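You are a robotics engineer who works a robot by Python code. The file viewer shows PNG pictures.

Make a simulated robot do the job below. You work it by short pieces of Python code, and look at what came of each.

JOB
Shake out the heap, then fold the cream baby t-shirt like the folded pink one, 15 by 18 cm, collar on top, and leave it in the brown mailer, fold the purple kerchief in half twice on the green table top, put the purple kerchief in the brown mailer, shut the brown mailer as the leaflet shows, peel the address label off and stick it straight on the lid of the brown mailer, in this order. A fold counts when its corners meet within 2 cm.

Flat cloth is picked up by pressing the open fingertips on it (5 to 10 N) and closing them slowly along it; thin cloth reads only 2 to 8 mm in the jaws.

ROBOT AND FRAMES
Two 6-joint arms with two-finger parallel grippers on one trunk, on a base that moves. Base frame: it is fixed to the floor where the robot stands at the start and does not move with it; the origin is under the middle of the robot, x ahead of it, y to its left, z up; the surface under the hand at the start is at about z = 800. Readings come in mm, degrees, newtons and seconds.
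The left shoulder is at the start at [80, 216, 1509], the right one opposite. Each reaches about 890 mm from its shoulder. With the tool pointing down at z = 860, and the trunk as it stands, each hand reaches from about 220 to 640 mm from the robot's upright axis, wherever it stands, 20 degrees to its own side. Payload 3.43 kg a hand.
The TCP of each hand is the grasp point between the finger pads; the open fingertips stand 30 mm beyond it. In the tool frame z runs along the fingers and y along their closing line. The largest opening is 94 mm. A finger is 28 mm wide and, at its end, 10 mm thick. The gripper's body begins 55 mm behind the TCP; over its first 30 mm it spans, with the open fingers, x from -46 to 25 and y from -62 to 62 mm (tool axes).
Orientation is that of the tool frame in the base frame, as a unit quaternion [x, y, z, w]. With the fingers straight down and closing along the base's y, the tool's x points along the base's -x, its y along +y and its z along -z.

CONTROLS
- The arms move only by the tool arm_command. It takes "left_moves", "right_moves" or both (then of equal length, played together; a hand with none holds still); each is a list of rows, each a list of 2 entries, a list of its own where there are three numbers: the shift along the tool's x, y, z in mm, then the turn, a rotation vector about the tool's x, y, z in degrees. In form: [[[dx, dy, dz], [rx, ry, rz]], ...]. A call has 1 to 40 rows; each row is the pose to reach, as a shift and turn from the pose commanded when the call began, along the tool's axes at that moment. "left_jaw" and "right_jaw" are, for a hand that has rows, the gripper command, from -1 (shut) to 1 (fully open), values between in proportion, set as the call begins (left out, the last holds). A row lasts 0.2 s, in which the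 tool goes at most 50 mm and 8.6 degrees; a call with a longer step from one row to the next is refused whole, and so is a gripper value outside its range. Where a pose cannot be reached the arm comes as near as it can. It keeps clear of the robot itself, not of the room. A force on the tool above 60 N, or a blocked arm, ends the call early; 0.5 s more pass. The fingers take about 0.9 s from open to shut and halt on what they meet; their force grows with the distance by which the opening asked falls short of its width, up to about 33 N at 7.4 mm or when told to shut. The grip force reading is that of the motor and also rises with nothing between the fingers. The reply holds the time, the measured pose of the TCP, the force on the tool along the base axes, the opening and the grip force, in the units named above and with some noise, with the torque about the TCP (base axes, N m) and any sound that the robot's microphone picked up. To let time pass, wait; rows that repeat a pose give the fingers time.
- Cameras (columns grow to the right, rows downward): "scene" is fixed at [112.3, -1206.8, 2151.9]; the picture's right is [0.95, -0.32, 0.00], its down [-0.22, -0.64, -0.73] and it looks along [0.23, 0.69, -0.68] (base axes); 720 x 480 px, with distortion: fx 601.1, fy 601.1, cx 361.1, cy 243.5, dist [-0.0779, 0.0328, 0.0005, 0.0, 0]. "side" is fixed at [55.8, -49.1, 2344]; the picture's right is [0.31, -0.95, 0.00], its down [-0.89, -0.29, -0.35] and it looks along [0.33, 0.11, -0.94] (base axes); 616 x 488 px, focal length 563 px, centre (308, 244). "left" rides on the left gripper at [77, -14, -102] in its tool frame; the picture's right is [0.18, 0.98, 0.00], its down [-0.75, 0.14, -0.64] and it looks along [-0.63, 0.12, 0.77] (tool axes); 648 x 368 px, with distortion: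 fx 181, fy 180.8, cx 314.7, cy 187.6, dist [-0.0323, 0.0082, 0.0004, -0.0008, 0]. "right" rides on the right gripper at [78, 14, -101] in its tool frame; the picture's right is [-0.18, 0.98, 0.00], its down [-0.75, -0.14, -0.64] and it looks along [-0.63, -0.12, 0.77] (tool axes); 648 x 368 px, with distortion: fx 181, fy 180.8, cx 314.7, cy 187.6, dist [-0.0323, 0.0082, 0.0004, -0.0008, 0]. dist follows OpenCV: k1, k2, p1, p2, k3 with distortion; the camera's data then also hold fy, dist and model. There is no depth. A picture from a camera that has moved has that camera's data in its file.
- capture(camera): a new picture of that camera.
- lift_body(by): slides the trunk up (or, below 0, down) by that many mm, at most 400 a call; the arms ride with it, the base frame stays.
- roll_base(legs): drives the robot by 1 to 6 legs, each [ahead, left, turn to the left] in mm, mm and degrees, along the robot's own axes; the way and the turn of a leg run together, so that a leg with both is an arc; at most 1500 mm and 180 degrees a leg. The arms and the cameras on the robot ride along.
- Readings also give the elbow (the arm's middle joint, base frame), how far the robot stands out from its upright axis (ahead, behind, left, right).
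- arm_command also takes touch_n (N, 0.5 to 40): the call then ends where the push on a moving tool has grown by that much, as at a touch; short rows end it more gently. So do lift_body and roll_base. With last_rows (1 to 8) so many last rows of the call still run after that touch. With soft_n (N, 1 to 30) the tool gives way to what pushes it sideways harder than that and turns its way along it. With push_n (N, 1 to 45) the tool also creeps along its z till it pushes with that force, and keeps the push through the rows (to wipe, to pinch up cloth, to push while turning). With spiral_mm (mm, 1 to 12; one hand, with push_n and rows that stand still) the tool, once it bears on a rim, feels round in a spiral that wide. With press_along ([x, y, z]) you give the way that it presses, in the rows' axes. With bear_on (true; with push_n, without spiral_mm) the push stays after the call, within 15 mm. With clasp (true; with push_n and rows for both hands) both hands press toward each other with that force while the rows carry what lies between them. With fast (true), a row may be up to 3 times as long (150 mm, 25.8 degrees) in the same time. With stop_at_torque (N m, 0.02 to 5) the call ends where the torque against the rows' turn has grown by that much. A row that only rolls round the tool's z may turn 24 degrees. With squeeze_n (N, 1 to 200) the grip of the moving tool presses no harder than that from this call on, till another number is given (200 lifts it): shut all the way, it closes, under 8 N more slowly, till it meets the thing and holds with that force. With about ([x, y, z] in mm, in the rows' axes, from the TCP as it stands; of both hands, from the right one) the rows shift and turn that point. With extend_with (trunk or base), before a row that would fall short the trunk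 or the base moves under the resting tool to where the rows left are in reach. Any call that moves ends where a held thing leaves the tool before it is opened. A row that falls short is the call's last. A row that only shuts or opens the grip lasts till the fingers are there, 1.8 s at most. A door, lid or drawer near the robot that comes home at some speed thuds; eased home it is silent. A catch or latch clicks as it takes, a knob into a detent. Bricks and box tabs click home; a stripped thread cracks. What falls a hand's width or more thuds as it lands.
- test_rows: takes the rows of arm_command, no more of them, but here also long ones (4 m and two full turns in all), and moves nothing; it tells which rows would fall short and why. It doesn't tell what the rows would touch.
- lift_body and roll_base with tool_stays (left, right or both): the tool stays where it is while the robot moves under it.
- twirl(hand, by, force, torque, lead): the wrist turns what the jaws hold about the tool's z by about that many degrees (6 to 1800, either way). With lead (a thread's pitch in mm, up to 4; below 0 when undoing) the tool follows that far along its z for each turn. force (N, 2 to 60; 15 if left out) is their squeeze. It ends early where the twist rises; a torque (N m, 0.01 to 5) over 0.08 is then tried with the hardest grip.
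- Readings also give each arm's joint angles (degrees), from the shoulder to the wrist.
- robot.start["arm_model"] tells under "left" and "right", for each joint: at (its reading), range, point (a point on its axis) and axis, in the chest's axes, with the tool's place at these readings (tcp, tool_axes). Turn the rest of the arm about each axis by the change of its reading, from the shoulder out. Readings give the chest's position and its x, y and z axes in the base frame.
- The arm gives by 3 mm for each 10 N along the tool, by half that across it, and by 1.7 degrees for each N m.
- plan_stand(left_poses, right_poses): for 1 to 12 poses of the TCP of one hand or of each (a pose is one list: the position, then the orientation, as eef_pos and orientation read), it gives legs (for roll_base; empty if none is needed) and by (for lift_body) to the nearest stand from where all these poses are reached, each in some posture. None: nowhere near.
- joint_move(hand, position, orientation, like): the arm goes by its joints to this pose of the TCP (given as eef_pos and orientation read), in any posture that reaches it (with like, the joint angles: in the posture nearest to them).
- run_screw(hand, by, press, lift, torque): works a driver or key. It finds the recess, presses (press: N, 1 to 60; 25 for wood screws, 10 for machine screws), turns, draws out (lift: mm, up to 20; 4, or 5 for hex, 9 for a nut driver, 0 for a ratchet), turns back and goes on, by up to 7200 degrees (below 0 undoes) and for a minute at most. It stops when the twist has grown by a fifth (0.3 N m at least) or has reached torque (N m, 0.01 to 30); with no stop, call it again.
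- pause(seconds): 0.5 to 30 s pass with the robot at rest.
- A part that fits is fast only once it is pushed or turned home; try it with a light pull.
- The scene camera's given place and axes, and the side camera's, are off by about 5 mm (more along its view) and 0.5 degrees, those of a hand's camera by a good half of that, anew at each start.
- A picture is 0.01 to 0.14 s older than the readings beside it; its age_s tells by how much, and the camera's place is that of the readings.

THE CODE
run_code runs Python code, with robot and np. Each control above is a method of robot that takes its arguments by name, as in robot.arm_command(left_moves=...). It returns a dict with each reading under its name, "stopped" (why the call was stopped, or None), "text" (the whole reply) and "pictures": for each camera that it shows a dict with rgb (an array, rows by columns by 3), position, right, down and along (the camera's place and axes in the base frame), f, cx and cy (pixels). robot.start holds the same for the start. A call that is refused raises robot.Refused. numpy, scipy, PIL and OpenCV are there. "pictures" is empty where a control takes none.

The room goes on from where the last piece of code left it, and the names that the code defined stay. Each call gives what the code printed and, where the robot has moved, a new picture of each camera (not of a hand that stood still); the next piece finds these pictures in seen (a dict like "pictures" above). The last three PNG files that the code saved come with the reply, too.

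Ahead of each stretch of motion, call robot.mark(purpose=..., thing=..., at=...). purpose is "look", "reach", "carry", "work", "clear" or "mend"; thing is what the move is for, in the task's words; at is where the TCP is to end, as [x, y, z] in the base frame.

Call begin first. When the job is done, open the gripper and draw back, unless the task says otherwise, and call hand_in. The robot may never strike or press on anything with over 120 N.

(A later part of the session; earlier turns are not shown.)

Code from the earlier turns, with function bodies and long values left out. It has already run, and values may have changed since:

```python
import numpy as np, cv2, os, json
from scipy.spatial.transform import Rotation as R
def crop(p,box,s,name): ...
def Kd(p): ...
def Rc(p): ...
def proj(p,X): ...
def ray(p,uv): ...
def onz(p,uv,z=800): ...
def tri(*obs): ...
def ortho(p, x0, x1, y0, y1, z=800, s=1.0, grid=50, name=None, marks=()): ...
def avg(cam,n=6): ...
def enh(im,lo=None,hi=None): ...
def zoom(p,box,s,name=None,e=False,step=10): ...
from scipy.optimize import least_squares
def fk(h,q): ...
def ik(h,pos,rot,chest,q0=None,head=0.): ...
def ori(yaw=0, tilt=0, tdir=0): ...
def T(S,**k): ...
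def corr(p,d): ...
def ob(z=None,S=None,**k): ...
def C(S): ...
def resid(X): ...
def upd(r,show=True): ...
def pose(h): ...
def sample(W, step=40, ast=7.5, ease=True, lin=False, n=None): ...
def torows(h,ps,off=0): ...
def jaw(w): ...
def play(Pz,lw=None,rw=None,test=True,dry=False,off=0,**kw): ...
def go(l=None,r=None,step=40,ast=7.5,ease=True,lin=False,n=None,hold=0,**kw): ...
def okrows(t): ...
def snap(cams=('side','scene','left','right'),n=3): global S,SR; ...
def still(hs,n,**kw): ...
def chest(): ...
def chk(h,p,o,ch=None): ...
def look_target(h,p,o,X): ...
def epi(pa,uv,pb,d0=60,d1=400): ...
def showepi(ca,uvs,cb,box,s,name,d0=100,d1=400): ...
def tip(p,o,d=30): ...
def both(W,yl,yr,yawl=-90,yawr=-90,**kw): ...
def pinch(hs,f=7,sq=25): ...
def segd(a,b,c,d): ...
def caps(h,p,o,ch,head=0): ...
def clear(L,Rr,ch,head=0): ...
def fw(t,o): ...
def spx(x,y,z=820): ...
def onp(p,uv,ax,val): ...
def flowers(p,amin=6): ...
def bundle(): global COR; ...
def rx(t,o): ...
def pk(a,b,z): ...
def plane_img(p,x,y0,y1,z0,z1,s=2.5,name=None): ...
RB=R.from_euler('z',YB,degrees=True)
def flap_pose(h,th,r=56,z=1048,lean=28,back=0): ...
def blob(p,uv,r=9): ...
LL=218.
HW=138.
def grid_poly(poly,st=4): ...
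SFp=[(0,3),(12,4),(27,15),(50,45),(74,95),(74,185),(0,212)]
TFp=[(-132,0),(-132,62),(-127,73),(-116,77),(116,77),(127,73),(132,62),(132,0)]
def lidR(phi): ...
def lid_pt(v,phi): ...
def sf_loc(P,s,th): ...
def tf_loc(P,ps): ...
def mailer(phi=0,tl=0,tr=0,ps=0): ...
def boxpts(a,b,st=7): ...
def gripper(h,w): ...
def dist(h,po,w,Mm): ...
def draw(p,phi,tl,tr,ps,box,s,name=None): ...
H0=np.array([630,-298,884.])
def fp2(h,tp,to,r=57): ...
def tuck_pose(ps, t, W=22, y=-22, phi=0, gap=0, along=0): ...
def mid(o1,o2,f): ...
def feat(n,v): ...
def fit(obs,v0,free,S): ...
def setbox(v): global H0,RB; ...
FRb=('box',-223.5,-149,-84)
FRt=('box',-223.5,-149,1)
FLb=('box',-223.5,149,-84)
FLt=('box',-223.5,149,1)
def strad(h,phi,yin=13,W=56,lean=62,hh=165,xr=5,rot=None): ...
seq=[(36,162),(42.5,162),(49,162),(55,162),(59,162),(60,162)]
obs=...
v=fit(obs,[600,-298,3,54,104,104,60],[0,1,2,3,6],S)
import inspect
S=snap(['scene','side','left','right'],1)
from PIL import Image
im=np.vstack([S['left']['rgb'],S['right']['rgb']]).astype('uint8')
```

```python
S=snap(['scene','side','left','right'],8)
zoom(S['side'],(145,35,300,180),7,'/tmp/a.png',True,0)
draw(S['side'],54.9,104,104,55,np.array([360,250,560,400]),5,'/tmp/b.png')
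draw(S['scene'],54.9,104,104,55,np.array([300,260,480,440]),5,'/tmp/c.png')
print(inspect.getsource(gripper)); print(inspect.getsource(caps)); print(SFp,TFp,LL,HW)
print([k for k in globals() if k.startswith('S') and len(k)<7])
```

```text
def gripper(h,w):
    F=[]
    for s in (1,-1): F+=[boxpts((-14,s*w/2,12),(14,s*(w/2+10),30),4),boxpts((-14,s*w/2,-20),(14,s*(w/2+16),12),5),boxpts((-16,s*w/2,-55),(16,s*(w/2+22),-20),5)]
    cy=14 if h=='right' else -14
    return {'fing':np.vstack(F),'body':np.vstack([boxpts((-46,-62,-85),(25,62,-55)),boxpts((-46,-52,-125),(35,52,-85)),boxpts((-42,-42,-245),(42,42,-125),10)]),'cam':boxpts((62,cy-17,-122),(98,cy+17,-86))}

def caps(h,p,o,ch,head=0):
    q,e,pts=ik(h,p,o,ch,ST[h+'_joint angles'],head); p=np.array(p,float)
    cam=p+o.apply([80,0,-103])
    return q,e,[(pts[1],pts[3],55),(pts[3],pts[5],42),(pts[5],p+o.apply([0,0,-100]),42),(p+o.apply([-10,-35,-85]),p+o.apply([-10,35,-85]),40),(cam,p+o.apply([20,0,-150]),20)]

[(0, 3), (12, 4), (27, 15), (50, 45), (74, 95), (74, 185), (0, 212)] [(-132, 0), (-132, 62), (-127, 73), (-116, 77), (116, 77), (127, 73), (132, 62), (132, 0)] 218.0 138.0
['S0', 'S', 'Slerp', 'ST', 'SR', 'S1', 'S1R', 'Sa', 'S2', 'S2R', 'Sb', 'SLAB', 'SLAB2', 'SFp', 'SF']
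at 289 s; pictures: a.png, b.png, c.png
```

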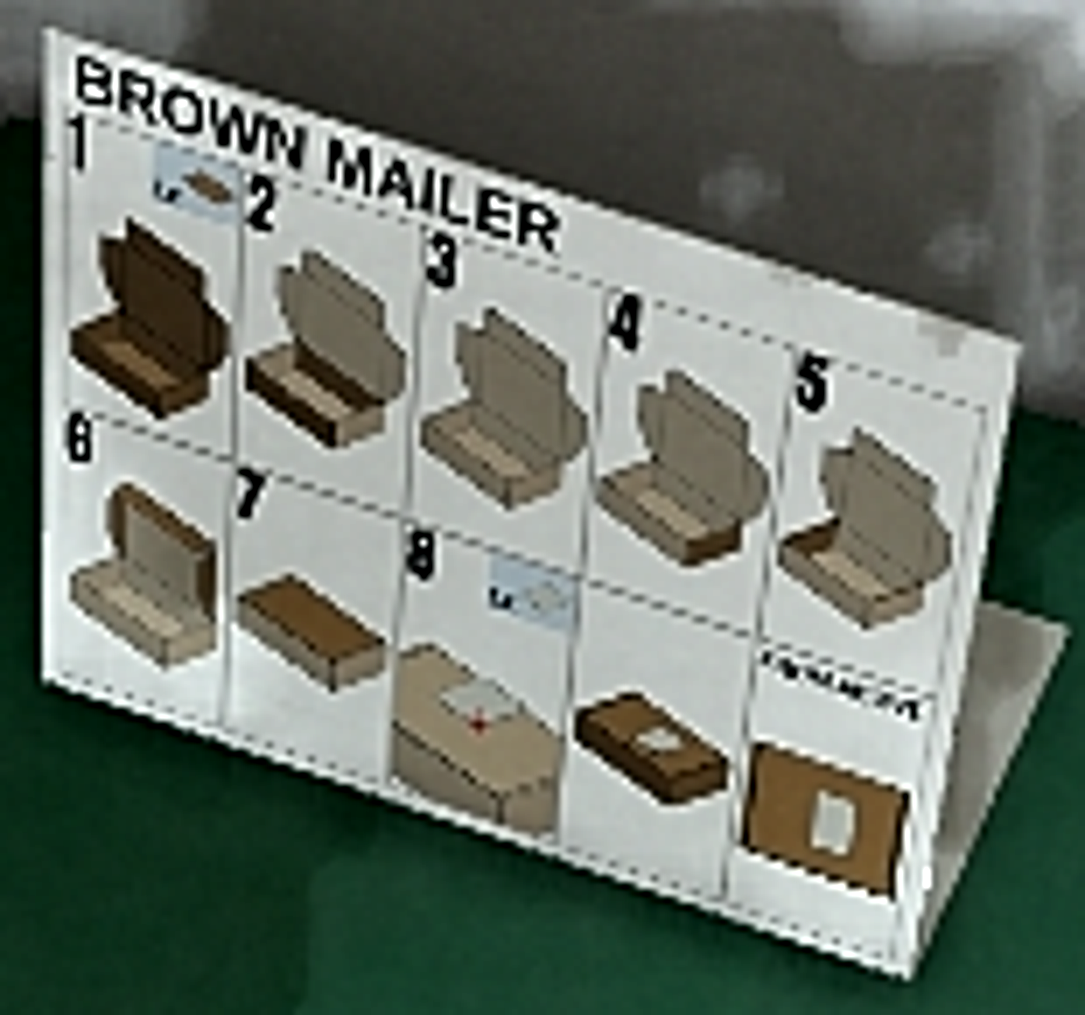

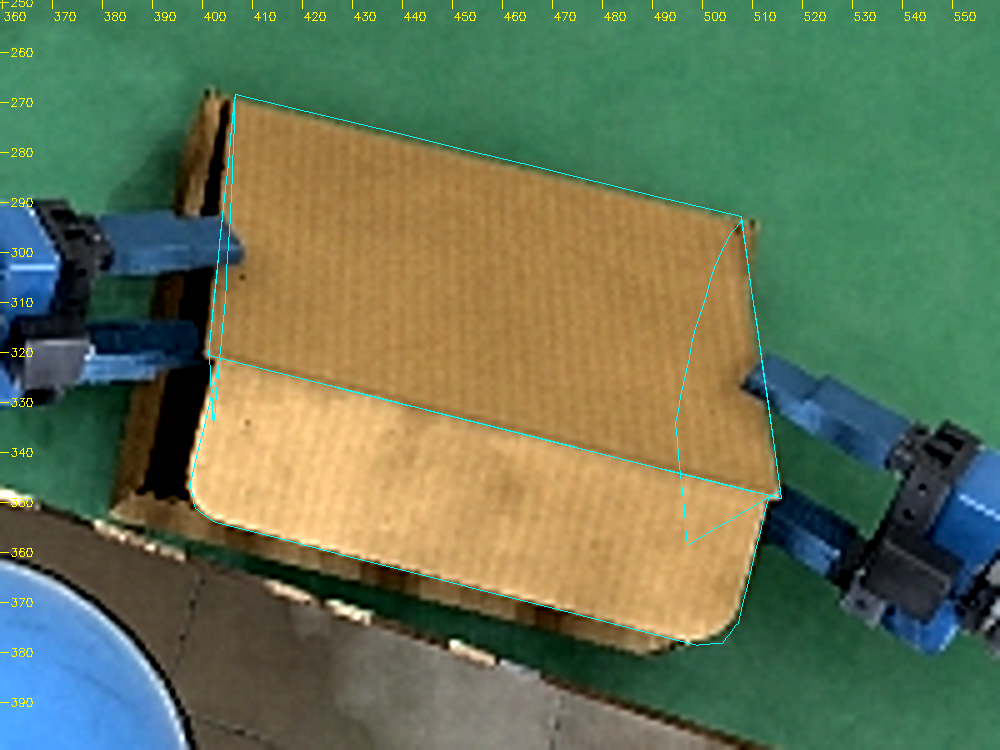

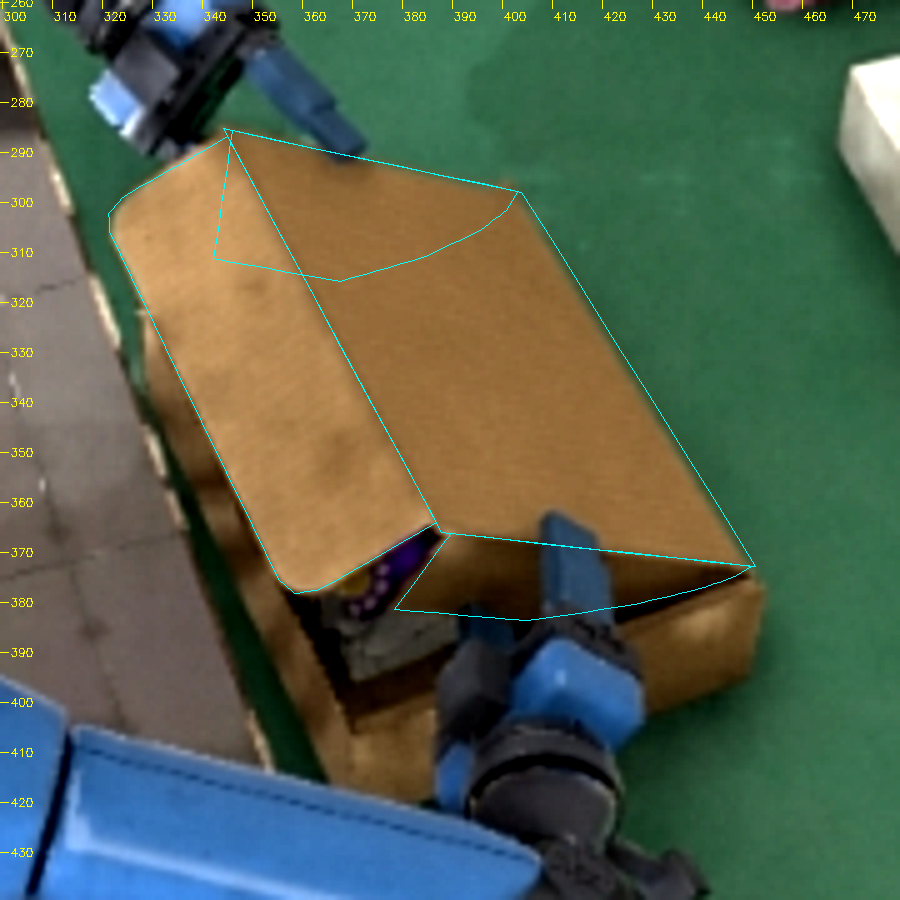

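```python
def flap_pt(phi,ps,b,y=0,th=1.5):
    t=np.radians(ps); return lid_pt(tf_loc([(y,b)],ps)[0]+th*np.array([np.cos(t),0,np.sin(t)]),phi)
def fork_low(P,t,W):   # lower (near) fingertip's inner edge at P
    o=RB*ori(90,t,0); return (P-o.apply([0,W/2,30]),o)
def fork_up(P,t,W):    # upper (far) fingertip's inner edge at P
    o=RB*ori(90,t,0); return (P-o.apply([0,-W/2,30]),o)
def inlid(P,phi): return lidR(phi).inv().apply(np.array(P)-H0)
def inbox(P): return RB.inv().apply(np.array(P)-H0)
pr,orr=pose('right'); pl,ol=pose('left')
for h,(p,o) in (('l',(pl,ol)),('r',(pr,orr))):
    for s in (1,-1):
        c=np.array([p+o.apply([x,s*w,30]) for x in(-14,14) for w in (28,38)])
        print(h,s,inlid(c,54.9).round().tolist(),inbox(c)[:,2].min().round())
Wf=58
F0=fork_low(flap_pt(55,55,41),11.5,Wf)
for nm,po in (('F0',F0),('F1',fork_low(flap_pt(60,107,40),11.5,Wf)),('F2',fork_low(flap_pt(76,107,40),27.5,Wf)),('F3',fork_up(lid_pt([1.5,0,163],90),22,82))):
    chk('right',*po); print(clear((pl,ol),po,chest()))
w1=(pr+orr.apply([0,0,-32]),orr)
w2=(w1[0]+[-8,-5,62],mid(orr,F0[1],.35))
w3=(F0[0]+[10,-95,48],mid(orr,F0[1],.8))
w4=(F0[0]+[-3,-5,20],F0[1])
Pz=sample({'right':[pose('right'),w1,w2,w3,w4,(F0[0]+[-1,0,5],F0[1])]})
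for po in Pz['right']: print(po[0].round(),dist('right',po,56,mailer(54,100,90,55)),'|',clear((pl,ol),po,chest()))
play(Pz,dry=True)
```

```text
l 1 [[4.0, 128.0, 148.0], [14.0, 128.0, 148.0], [3.0, 140.0, 123.0], [13.0, 140.0, 123.0]] 74.0
l -1 [[-52.0, 127.0, 150.0], [-62.0, 127.0, 151.0], [-53.0, 140.0, 125.0], [-63.0, 140.0, 126.0]] 21.0
r 1 [[-52.0, -122.0, 152.0], [-62.0, -122.0, 152.0], [-53.0, -135.0, 127.0], [-63.0, -135.0, 127.0]] 22.0
r -1 [[4.0, -123.0, 150.0], [14.0, -123.0, 149.0], [3.0, -136.0, 125.0], [13.0, -136.0, 125.0]] 74.0
right [ 404.35158692 -312.92868886 1031.60578742] [ -40.   -4.    0.  120.   -7. -107.  -56.] err 0.0 elbow [ 133. -509. 1125.] wrist [ 363. -315. 1232.]
clr 170 (3, 3) err 0/0 j4 86/120
right [ 422.67776015 -311.77521382  989.54203523] [-38.  -3.   0. 112.  -7. -99. -57.] err 0.0 elbow [ 136. -508. 1125.] wrist [ 382. -314. 1190.]
clr 153 (3, 3) err 0/0 j4 86/112
right [ 400.47992467 -313.17237671  936.7163227 ] [-47. -14.   0. 109. -19. -75. -45.] err 0.0 elbow [  90. -554. 1128.] wrist [ 306. -319. 1119.]
clr 148 (3, 3) err 0/0 j4 86/109
right [ 387.31136607 -314.00122426  897.95664531] [-47. -13.   0. 102. -15. -74. -45.] err 0.0 elbow [  93. -550. 1127.] wrist [ 311. -319. 1088.]
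clr 144 (3, 3) err 0/0 j4 86/102
[ 464. -482.  956.] fing-R 2 fing-lid 3 fing-tuck 57 | clr 317 (0, 0) err 0/0 j4 86/80
[ 458. -495.  970.] fing-R 15 fing-lid 16 fing-tuck 53 | clr 308 (0, 0) err 0/0 j4 86/88
[ 456. -497.  988.] fing-R 18 fing-lid 24 fing-tuck 50 | clr 298 (0, 0) err 0/0 j4 86/98
[ 454. -498. 1007.] fing-R 21 fing-lid 32 fing-tuck 42 | clr 293 (0, 0) err 0/0 j4 86/107
[ 452. -498. 1024.] fing-R 23 fing-lid 27 fing-tuck 34 | clr 290 (0, 0) err 0/0 j4 86/114
[ 446. -491. 1040.] fing-lid 18 fing-R 19 fing-tuck 23 | clr 290 (0, 0) err 0/0 j4 86/122
[ 437. -473. 1056.] fing-tuck 15 fing-lid 15 fing-R 21 | clr 296 (0, 0) err 0/0 j4 86/129
[ 427. -449. 1070.] fing-tuck 22 fing-lid 23 fing-R 28 | clr 308 (0, 0) err 0/0 j4 86/134
[ 418. -422. 1078.] fing-tuck 32 fing-lid 36 fing-R 47 | clr 308 (3, 3) err 0/0 j4 86/136
[ 411. -390. 1078.] fing-tuck 37 fing-lid 44 fing-R 70 | clr 272 (3, 3) err 0/0 j4 86/135
[ 405. -353. 1070.] fing-tuck 32 fing-lid 38 fing-R 96 | clr 231 (3, 3) err 0/0 j4 86/131
[ 401. -320. 1054.] fing-tuck 20 fing-lid 21 body-tuck 100 | clr 187 (3, 3) err 0/0 j4 86/124
[ 403. -313. 1037.] fing-tuck 4 fing-lid 9 body-lid 83 | clr 172 (3, 3) err 0/0 j4 86/121
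13 rows every row is in reach
at 289 s; pictures: scene, side
```

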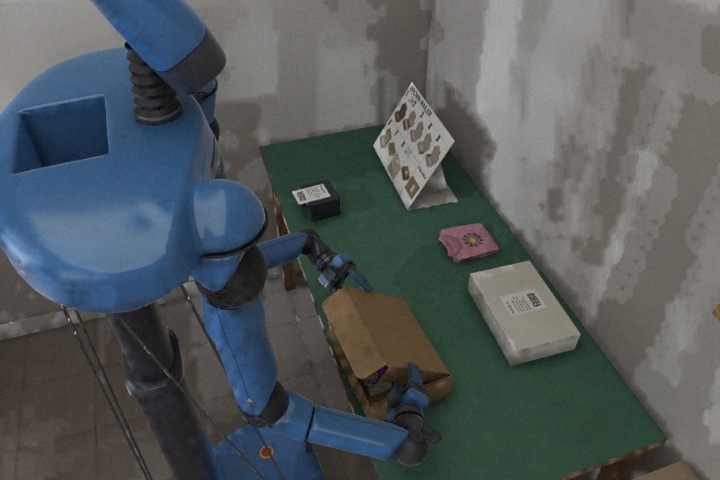

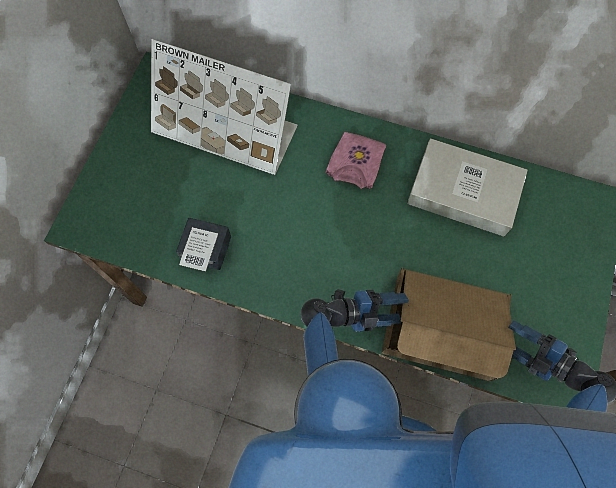

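```python
ax=lidR(54.9).apply([0,0,1]); piv=pl+ol.apply([0,28,30])
def Lrot(a):
    Q=R.from_rotvec(ax*np.radians(a)); return (piv+Q.apply(pl-piv)+lidR(54.9).apply([-1.5,0,0])*abs(a)/12,Q*ol)
N=len(Pz['right'])
Pz['left']=[Lrot(-12*min(1,(i+1)/2)) for i in range(N)]
p_,o_=Pz['left'][-1]
print(inlid([p_+o_.apply([x,s*28,30]) for s in(1,-1) for x in(-14,14)],54.9).round())
Pz['right'][-1]=(F0[0]+[-2,0,8],F0[1])
robot.mark(purpose='reach',thing='tuck flap and lid of the brown mailer',at=Pz['right'][-1][0].tolist())
r=play(Pz,rw=Wf); print(r['text'])
S=snap(n=5)
draw(S['side'],54.9,92,92,55,np.array([360,250,560,400]),5,'/tmp/b.png')
draw(S['scene'],54.9,92,92,55,np.array([300,260,480,440]),5,'/tmp/c.png')
```

```text
[[  1. 128. 148.]
 [  3. 140. 123.]
 [-53. 139. 150.]
 [-51. 152. 125.]]
t=292.1 stop=None
 l [ 455.2 -144.1  955.3] F[-3.2 -2.6  0.7] w=56.3 g=1.0 q=[  22.   -8.    0.   90.   64.  -89. -158.]
 r [ 402.3 -312.6 1039.8] F[-1.2  0.4 -1.6] w=56.3 g=0.0 q=[ -40.   -4.    0.  122.   -7. -109.  -56.]
time: 292.1
left_eef_pos: [455.2, -144.1, 955.3]
left_orientation: [0.764, 0.363, -0.048, 0.532]
left_force: [-3.2, -2.6, 0.7]
left_torque: [-0.08, -0.15, 0.38]
left_gripper_width: 56.3
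left_grip_force: 1.0
left_joint angles: [21.7, -8.1, 0.0, 90.0, 64.5, -88.8, -157.9]
left_elbow: [106.0, -90.0, 1125.0]
right_eef_pos: [402.3, -312.6, 1039.8]
right_orientation: [0.726, -0.681, 0.068, -0.073]
right_force: [-1.2, 0.4, -1.6]
right_torque: [-0.2, -0.13, 0.0]
right_gripper_width: 56.3
right_grip_force: 0.0
right_joint angles: [-39.5, -4.1, 0.0, 122.1, -7.2, -108.7, -55.9]
right_elbow: [136.0, -509.0, 1125.0]
left joints allow a turn about the tool's z of: [10.0, -330.0]
right joints allow a turn about the tool's z of: [220.0, -110.0]
trunk travel left (down, up): [-820.0, 20.0]
robot x, y, heading: [42.3, -302.3, 0.8]
stands out: [460.0, 370.0, 380.0, 350.0]
chest position: [43.3, -302.4, 1488.7]
chest axes: [[0.9998, 0.0196, 0.0001], [-0.0196, 0.9998, 0.0002], [-0.0001, -0.0002, 1.0]]
at 292 s; pictures: scene, right, left, side, b.png, c.png
```

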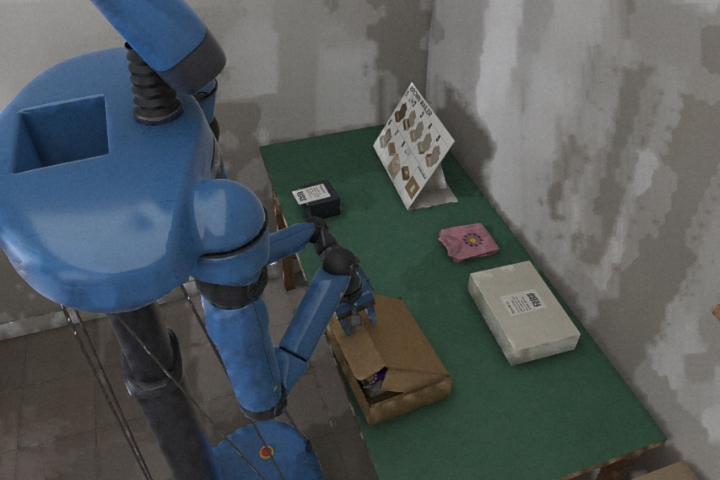

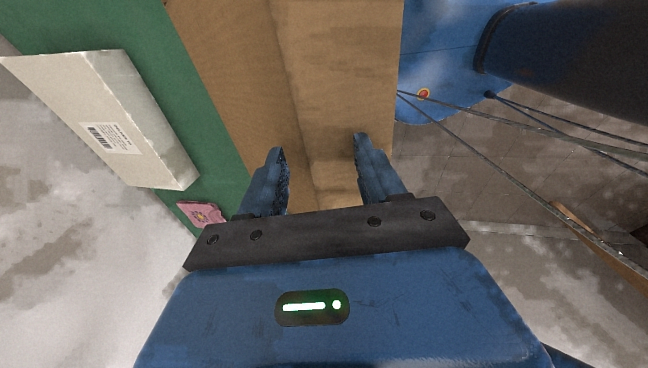

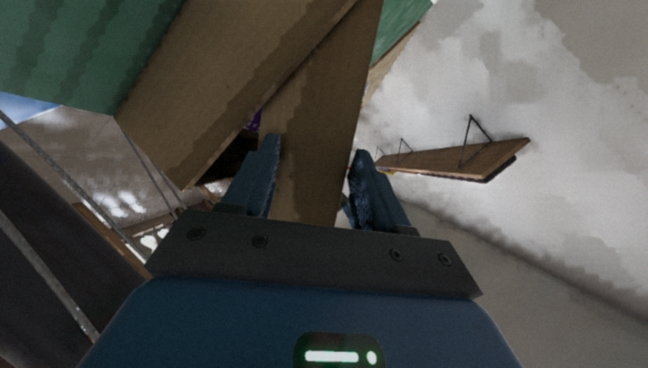

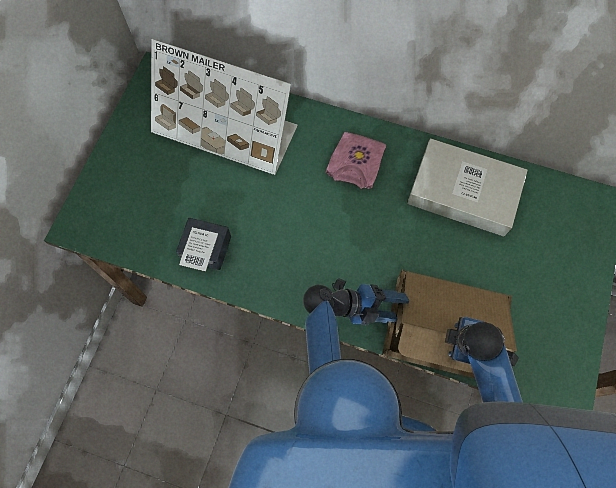

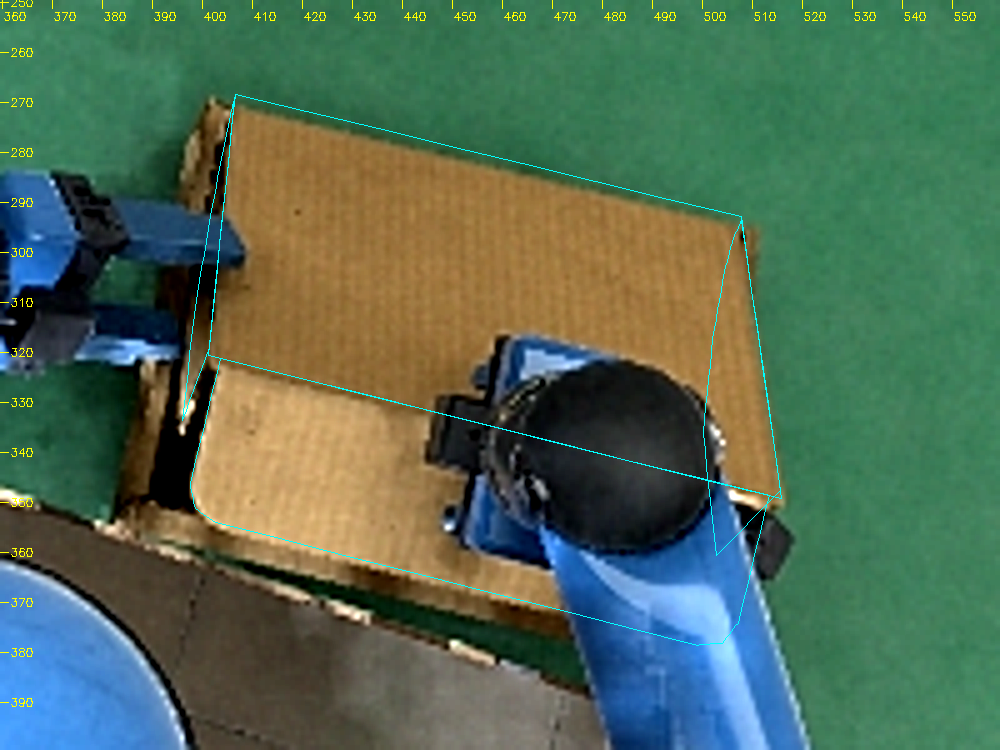

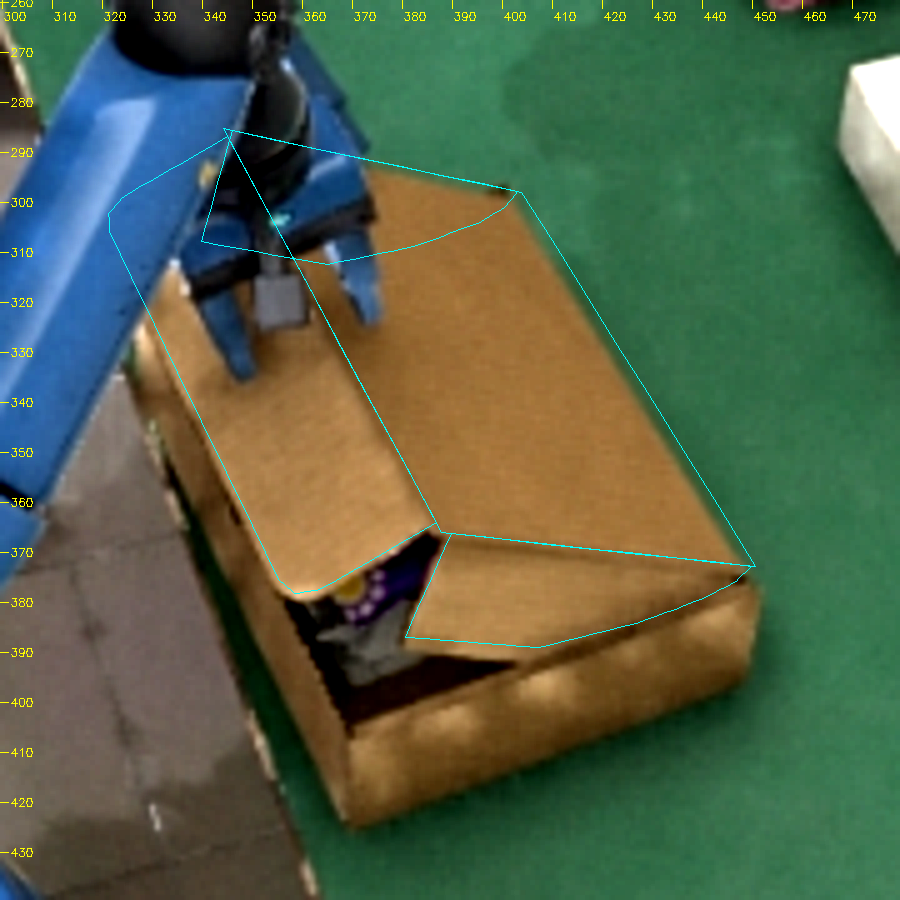

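```python
def pv(uv,box,s): return np.array(uv,float)/s+np.array(box[:2])-.5
bS=(360,250,560,400); bC=(300,260,480,440)
obs=[('side',('lid',HW,0),pv((234,105),bS,5)),('side',('lid',-HW,0),pv((741,226),bS,5)),('side',('lid',HW,LL),pv((208,356),bS,5)),('side',('lid',-HW,LL),pv((781,498),bS,5)),
     ('scene',('lid',-HW,LL),pv((442,533),bC,5)),('scene',('box',-223.5,-149,0),pv((352,737),bC,5)),('scene',('box',-223.5,-149,-84),pv((350,826),bC,5)),('side',('box',-223.5,149,-84),pv((110,522),bS,5)),
     ('scene',('T',-116,77),pv((297,596),bC,5))]
v=fit(obs,[599,-300.7,3.6,55,92,92,55],[0,1,2,3,6],S)
setbox(v)
draw(S['right'],v[3],92,92,v[6],np.array([140,0,460,240]),3,'/tmp/b.png')
draw(S['left'],v[3],92,92,v[6],np.array([100,0,420,240]),3,'/tmp/c.png')
```

```text
[ 595.2 -301.     3.7   53.8   92.    92.    73.2] [0.7 0.5 0.4 0.9 0.8 0.2 0.2 0.2 0.3]
at 292 s; pictures: b.png, c.png
```

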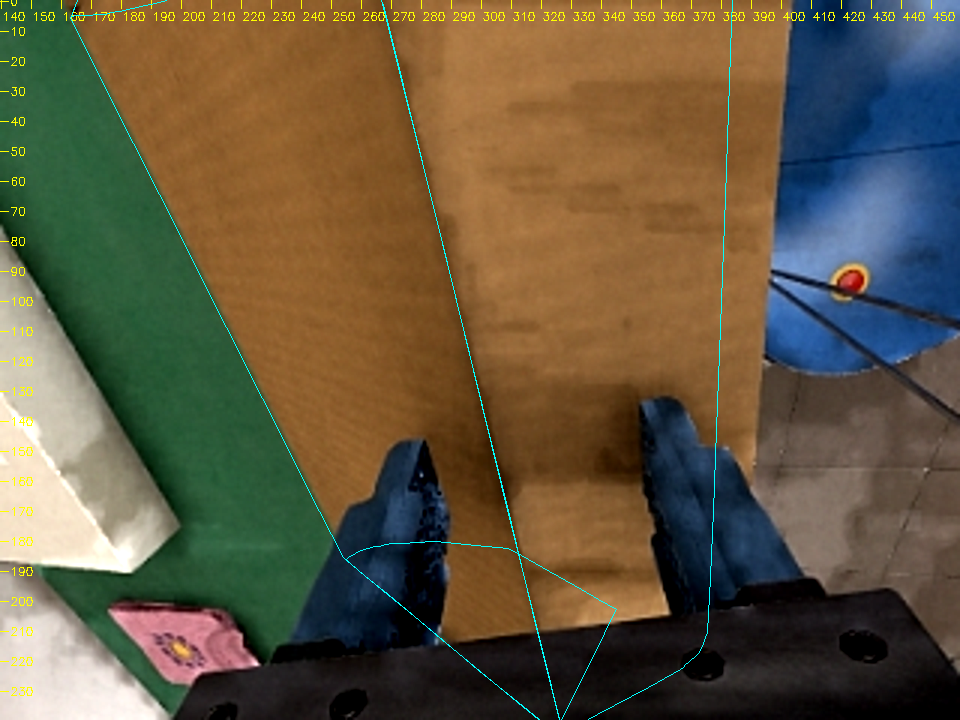

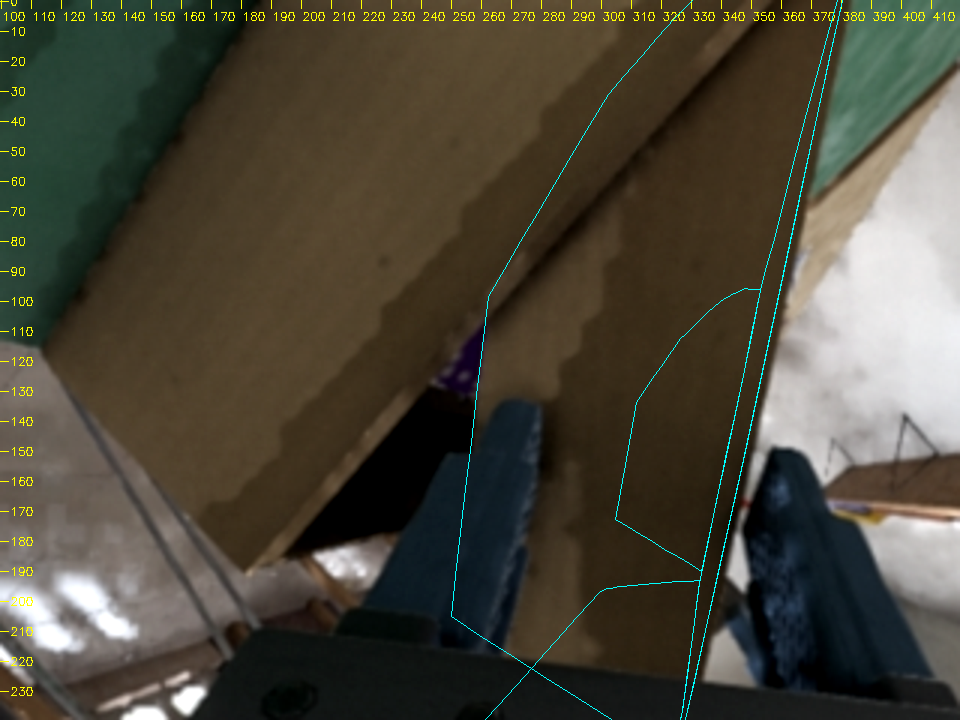

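```python
def fit2(obs,lines,v0,free,S):
    v0=np.array(v0,float)
    def f(x):
        v=v0.copy(); v[free]=x; out=[proj(S[c],feat(n,v))-uv for c,n,uv in obs]
        for c,a,b,uv,w in lines:
            P=proj(S[c],np.linspace(feat(a,v),feat(b,v),60)); i=np.clip(np.nanargmin(np.linalg.norm(P-uv,axis=1)),0,58)
            d=P[i+1]-P[i]; d/=np.linalg.norm(d); e=uv-P[i]; out.append([w*(d[0]*e[1]-d[1]*e[0]),0])
        return np.concatenate([np.ravel(o) for o in out])
    r=least_squares(f,v0[free],loss='soft_l1'); v=v0.copy(); v[free]=r.x
    print(v.round(1),np.linalg.norm(r.fun.reshape(-1,2),axis=1).round(1)); return v
bR=(140,0); bL=(100,0)
TE=(('T',-116,77),('T',116,77)); CR=(('lid',-HW,LL),('lid',HW,LL)); LE=(('lid',HW,20),('lid',HW,LL))
lines=[('right',*TE,pv((788,10),bR,3),.6),('right',*TE,pv((757,460),bR,3),.6),('right',*CR,pv((388,10),bR,3),.4),('right',*CR,pv((505,470),bR,3),.4),('left',*LE,pv((745,500),bL,3),.4),('left',*LE,pv((812,180),bL,3),.4)]
v=fit2(obs[:-1],lines,[596,-301,3.6,55,92,92,55],[0,1,2,3,6],S); setbox(v)
pr,orr=pose('right'); Wm=57
P=pr+orr.apply([0,Wm/2,30]); print('low tip in lid',inlid(P,v[3]).round(1),'flap b41',inlid(flap_pt(v[3],v[6],41),v[3]).round(1))
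W=[fork_low(flap_pt(ph,ps,b),11.5,Wm) for ph,ps,b in ((v[3],v[6],40),(56,68,40),(57,82,40),(58.5,95,40),(60,107,40))]
for po,(ph,ps) in zip(W,((v[3],v[6]),(56,68),(57,82),(58.5,95),(60,107))): print(po[0].round(1),inlid(po[0]+po[1].apply([0,-Wm/2,30]),ph).round(1))
go(r=W,step=12,dry=True)
```

```text
[ 595.3 -301.     3.6   53.9   92.    92.    58.9] [0.8 0.5 0.3 0.8 0.9 0.3 0.1 0.2 0.5 1.  0.4 0.9 1.3 1. ]
low tip in lid [-29.4   0.6 245.1] flap b41 [-34.3  -0.  240.5]
[ 404.1 -313.1 1033.5] [  8.6   0.  201.5]
[ 402.9 -313.1 1019.9] [  4.1   0.  194.4]
[ 407.4 -312.8 1008.6] [  0.5   0.  184.4]
[ 412.5 -312.5  997.9] [ -1.1   0.  174.3]
[ 418.3 -312.2  989.4] [ -0.9  -0.  165. ]
6 rows every row is in reach
at 292 s; pictures: scene, side
```

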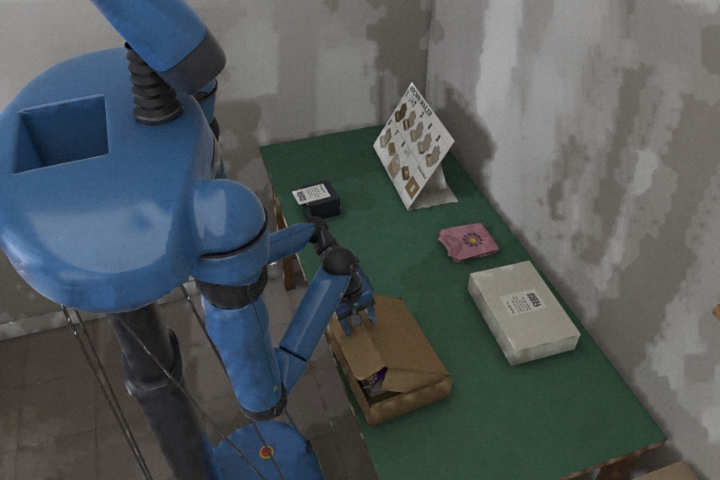

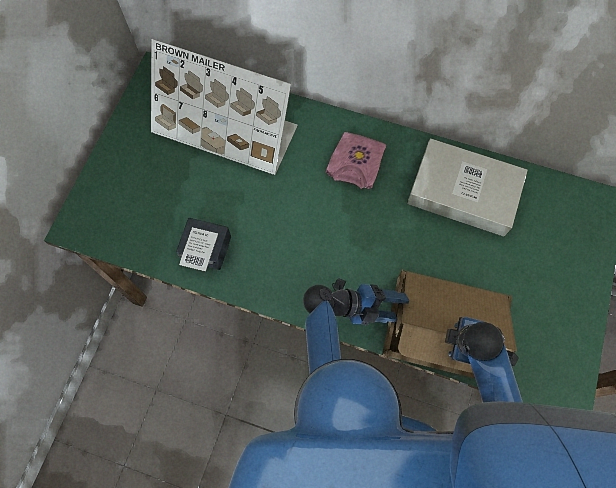

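```python
from scipy.optimize import brentq
def fork(ph,ps,b,gap,Wm=57):
    P=flap_pt(ph,ps,b)
    def f(t):
        po=fork_low(P,t,Wm); return inlid(po[0]+po[1].apply([0,-Wm/2,30]),ph)[0]-gap
    t=brentq(f,-20,60); return fork_low(P,t,Wm),t
W=[]
for ph,ps,b,g in ((54,59,42,9),(55,70,42,7),(56.5,83,42,5),(58,96,42,3),(60,108,42,1)):
    po,t=fork(ph,ps,b,g); W.append(po); print(po[0].round(1),round(t,1))
robot.mark(purpose='work',thing='tuck flap of the brown mailer',at=W[-1][0].tolist())
r=go(r=W,step=10)
S=snap(n=5)
draw(S['right'],60,92,92,108,np.array([140,0,460,240]),3,'/tmp/a.png')
draw(S['side'],60,92,92,108,np.array([360,250,560,400]),5,'/tmp/b.png')
draw(S['scene'],60,92,92,108,np.array([300,260,480,440]),5,'/tmp/c.png')
```

```text
[ 399.9 -313.3 1033.4] 14.9
[ 399.2 -313.4 1023.7] 18.7
[ 401.2 -313.2 1011.6] 21.2
[ 407.6 -312.8 1000.4] 20.0
[ 415.4 -312.3  989.1] 16.6
t=294.0 stop=None
 l [ 455.2 -143.9  954.8] F[-1.9 -2.9 -1. ] w=56.0 g=0.1 q=[  22.   -8.    0.   90.   64.  -89. -158.]
 r [ 415.7 -311.8  989.9] F[-3.4  1.   2.4] w=56.7 g=0.5 q=[-40.  -7.   0. 115. -10. -94. -55.]
at 294 s; pictures: scene, right, side, a.png, b.png, c.png
```

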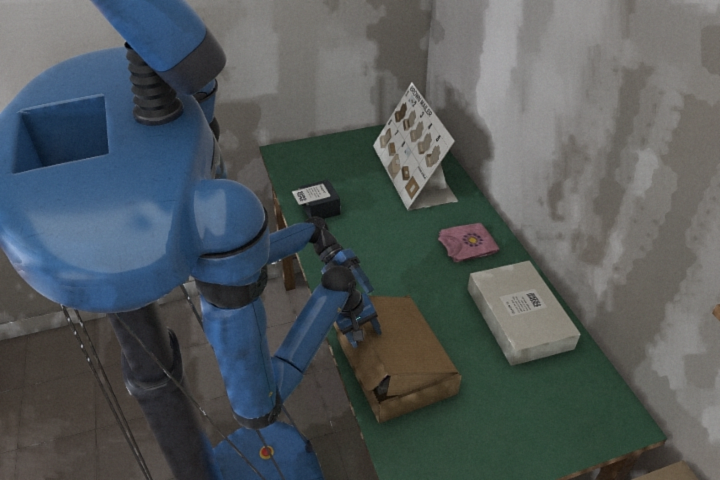

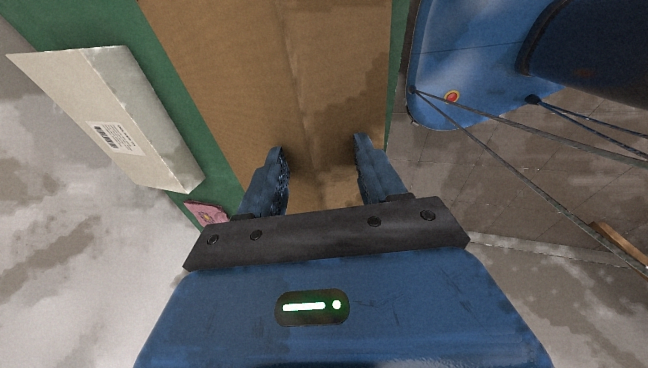

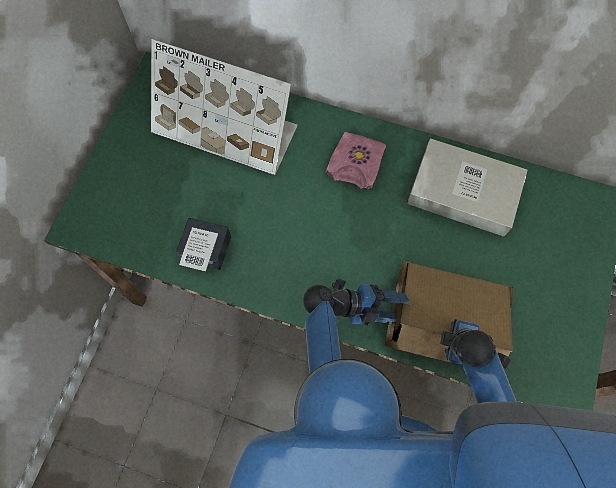

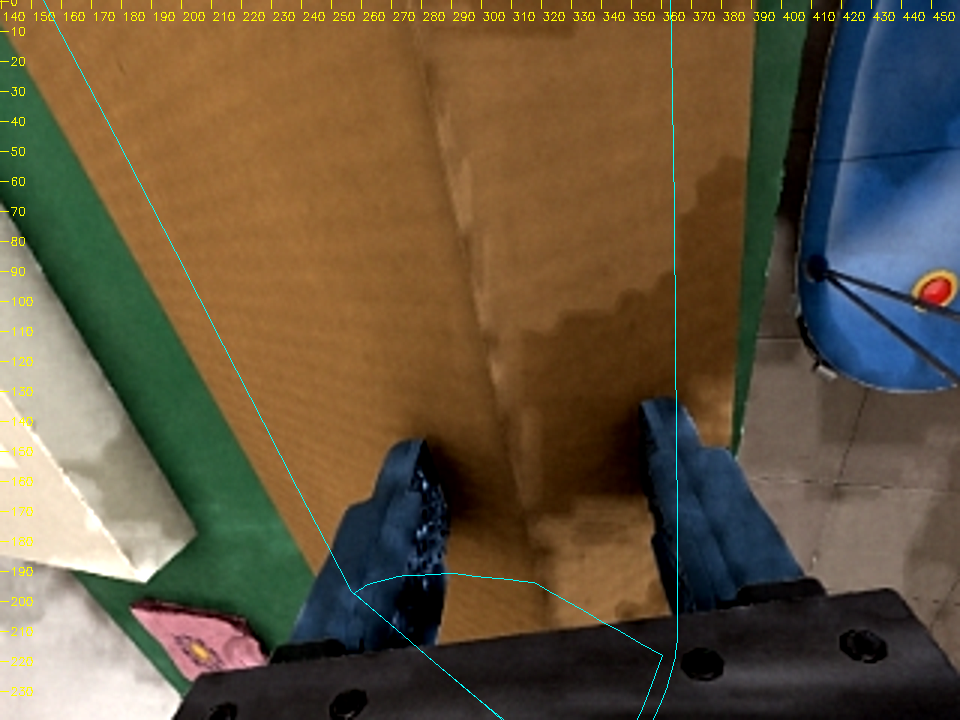

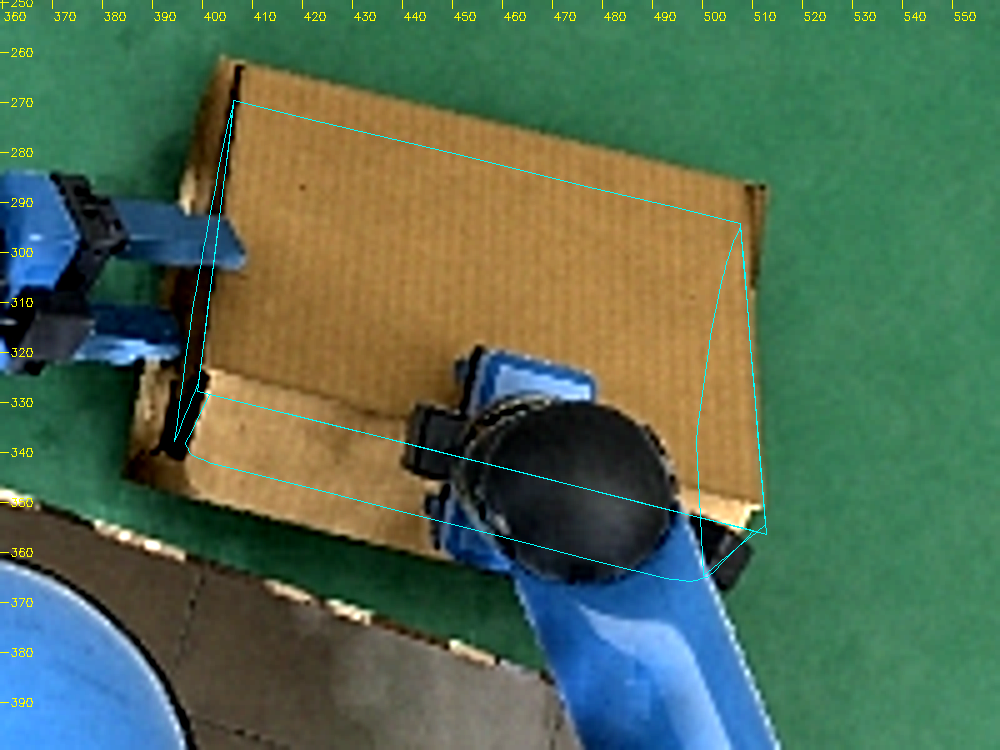

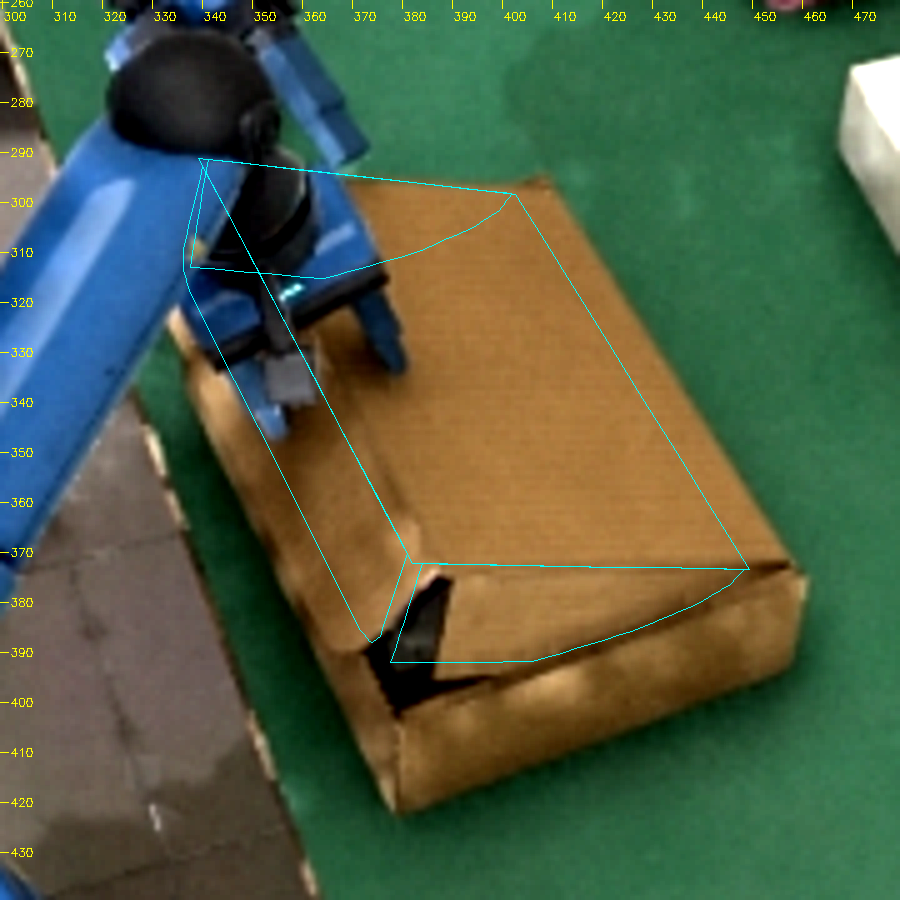

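```python
obs=[('side',('lid',HW,0),pv((244,66),bS,5)),('side',('lid',-HW,0),pv((746,186),bS,5)),('side',('lid',HW,LL),pv((205,368),bS,5)),('side',('lid',-HW,LL),pv((762,506),bS,5)),
     ('scene',('lid',-HW,LL),pv((444,572),bC,5)),('scene',('box',-223.5,-149,0),pv((400,723),bC,5)),('scene',('box',-223.5,-149,-84),pv((398,812),bC,5)),('side',('box',-223.5,149,-84),pv((124,478),bS,5))]
lines=[('right',*TE,pv((754,10),bR,3),.6),('right',*TE,pv((734,430),bR,3),.6),('right',*CR,pv((410,10),bR,3),.4),('right',*CR,pv((517,470),bR,3),.4),('side',*TE,pv((300,524),bS,5),.6)]
v=fit2(obs,lines,[616,-301,3.6,65,92,92,80],[0,1,2,3,6],S); setbox(v)
pr,orr=pose('right'); pl,ol=pose('left')
for s in(1,-1): print(inlid(pr+orr.apply([0,s*Wm/2,30]),v[3]).round(1))
print('tip',inbox(flap_pt(v[3],v[6],77)).round(1))
for s in (1,-1):
    c=np.array([pl+ol.apply([x,s*w,30]) for x in(-14,14) for w in (28,38)]); print(inlid(c,v[3]).round().tolist(),inbox(c)[:,2].min().round())
draw(S['right'],v[3],90,90,v[6],np.array([140,0,460,240]),3,'/tmp/a.png')
draw(S['left'],v[3],90,90,v[6],np.array([100,0,420,240]),3,'/tmp/b.png')
draw(S['scene'],v[3],90,90,v[6],np.array([300,260,480,440]),5,'/tmp/c.png')
```

```text
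[ 618.9 -300.3    3.9   64.1   92.    92.    75.7] [0.7 1.  0.4 0.6 0.6 0.2 0.5 0.8 0.2 0.2 0.4 0.  0.4]
[-35.1   2.5 230. ]
[  3.4   2.3 188. ]
tip [-246.9    0.    37.5]
[[17.0, 129.0, 163.0], [26.0, 127.0, 161.0], [14.0, 142.0, 138.0], [24.0, 139.0, 136.0]] 73.0
[[-37.0, 141.0, 174.0], [-47.0, 143.0, 176.0], [-39.0, 153.0, 149.0], [-49.0, 156.0, 151.0]] 22.0
at 294 s; pictures: a.png, b.png, c.png
```

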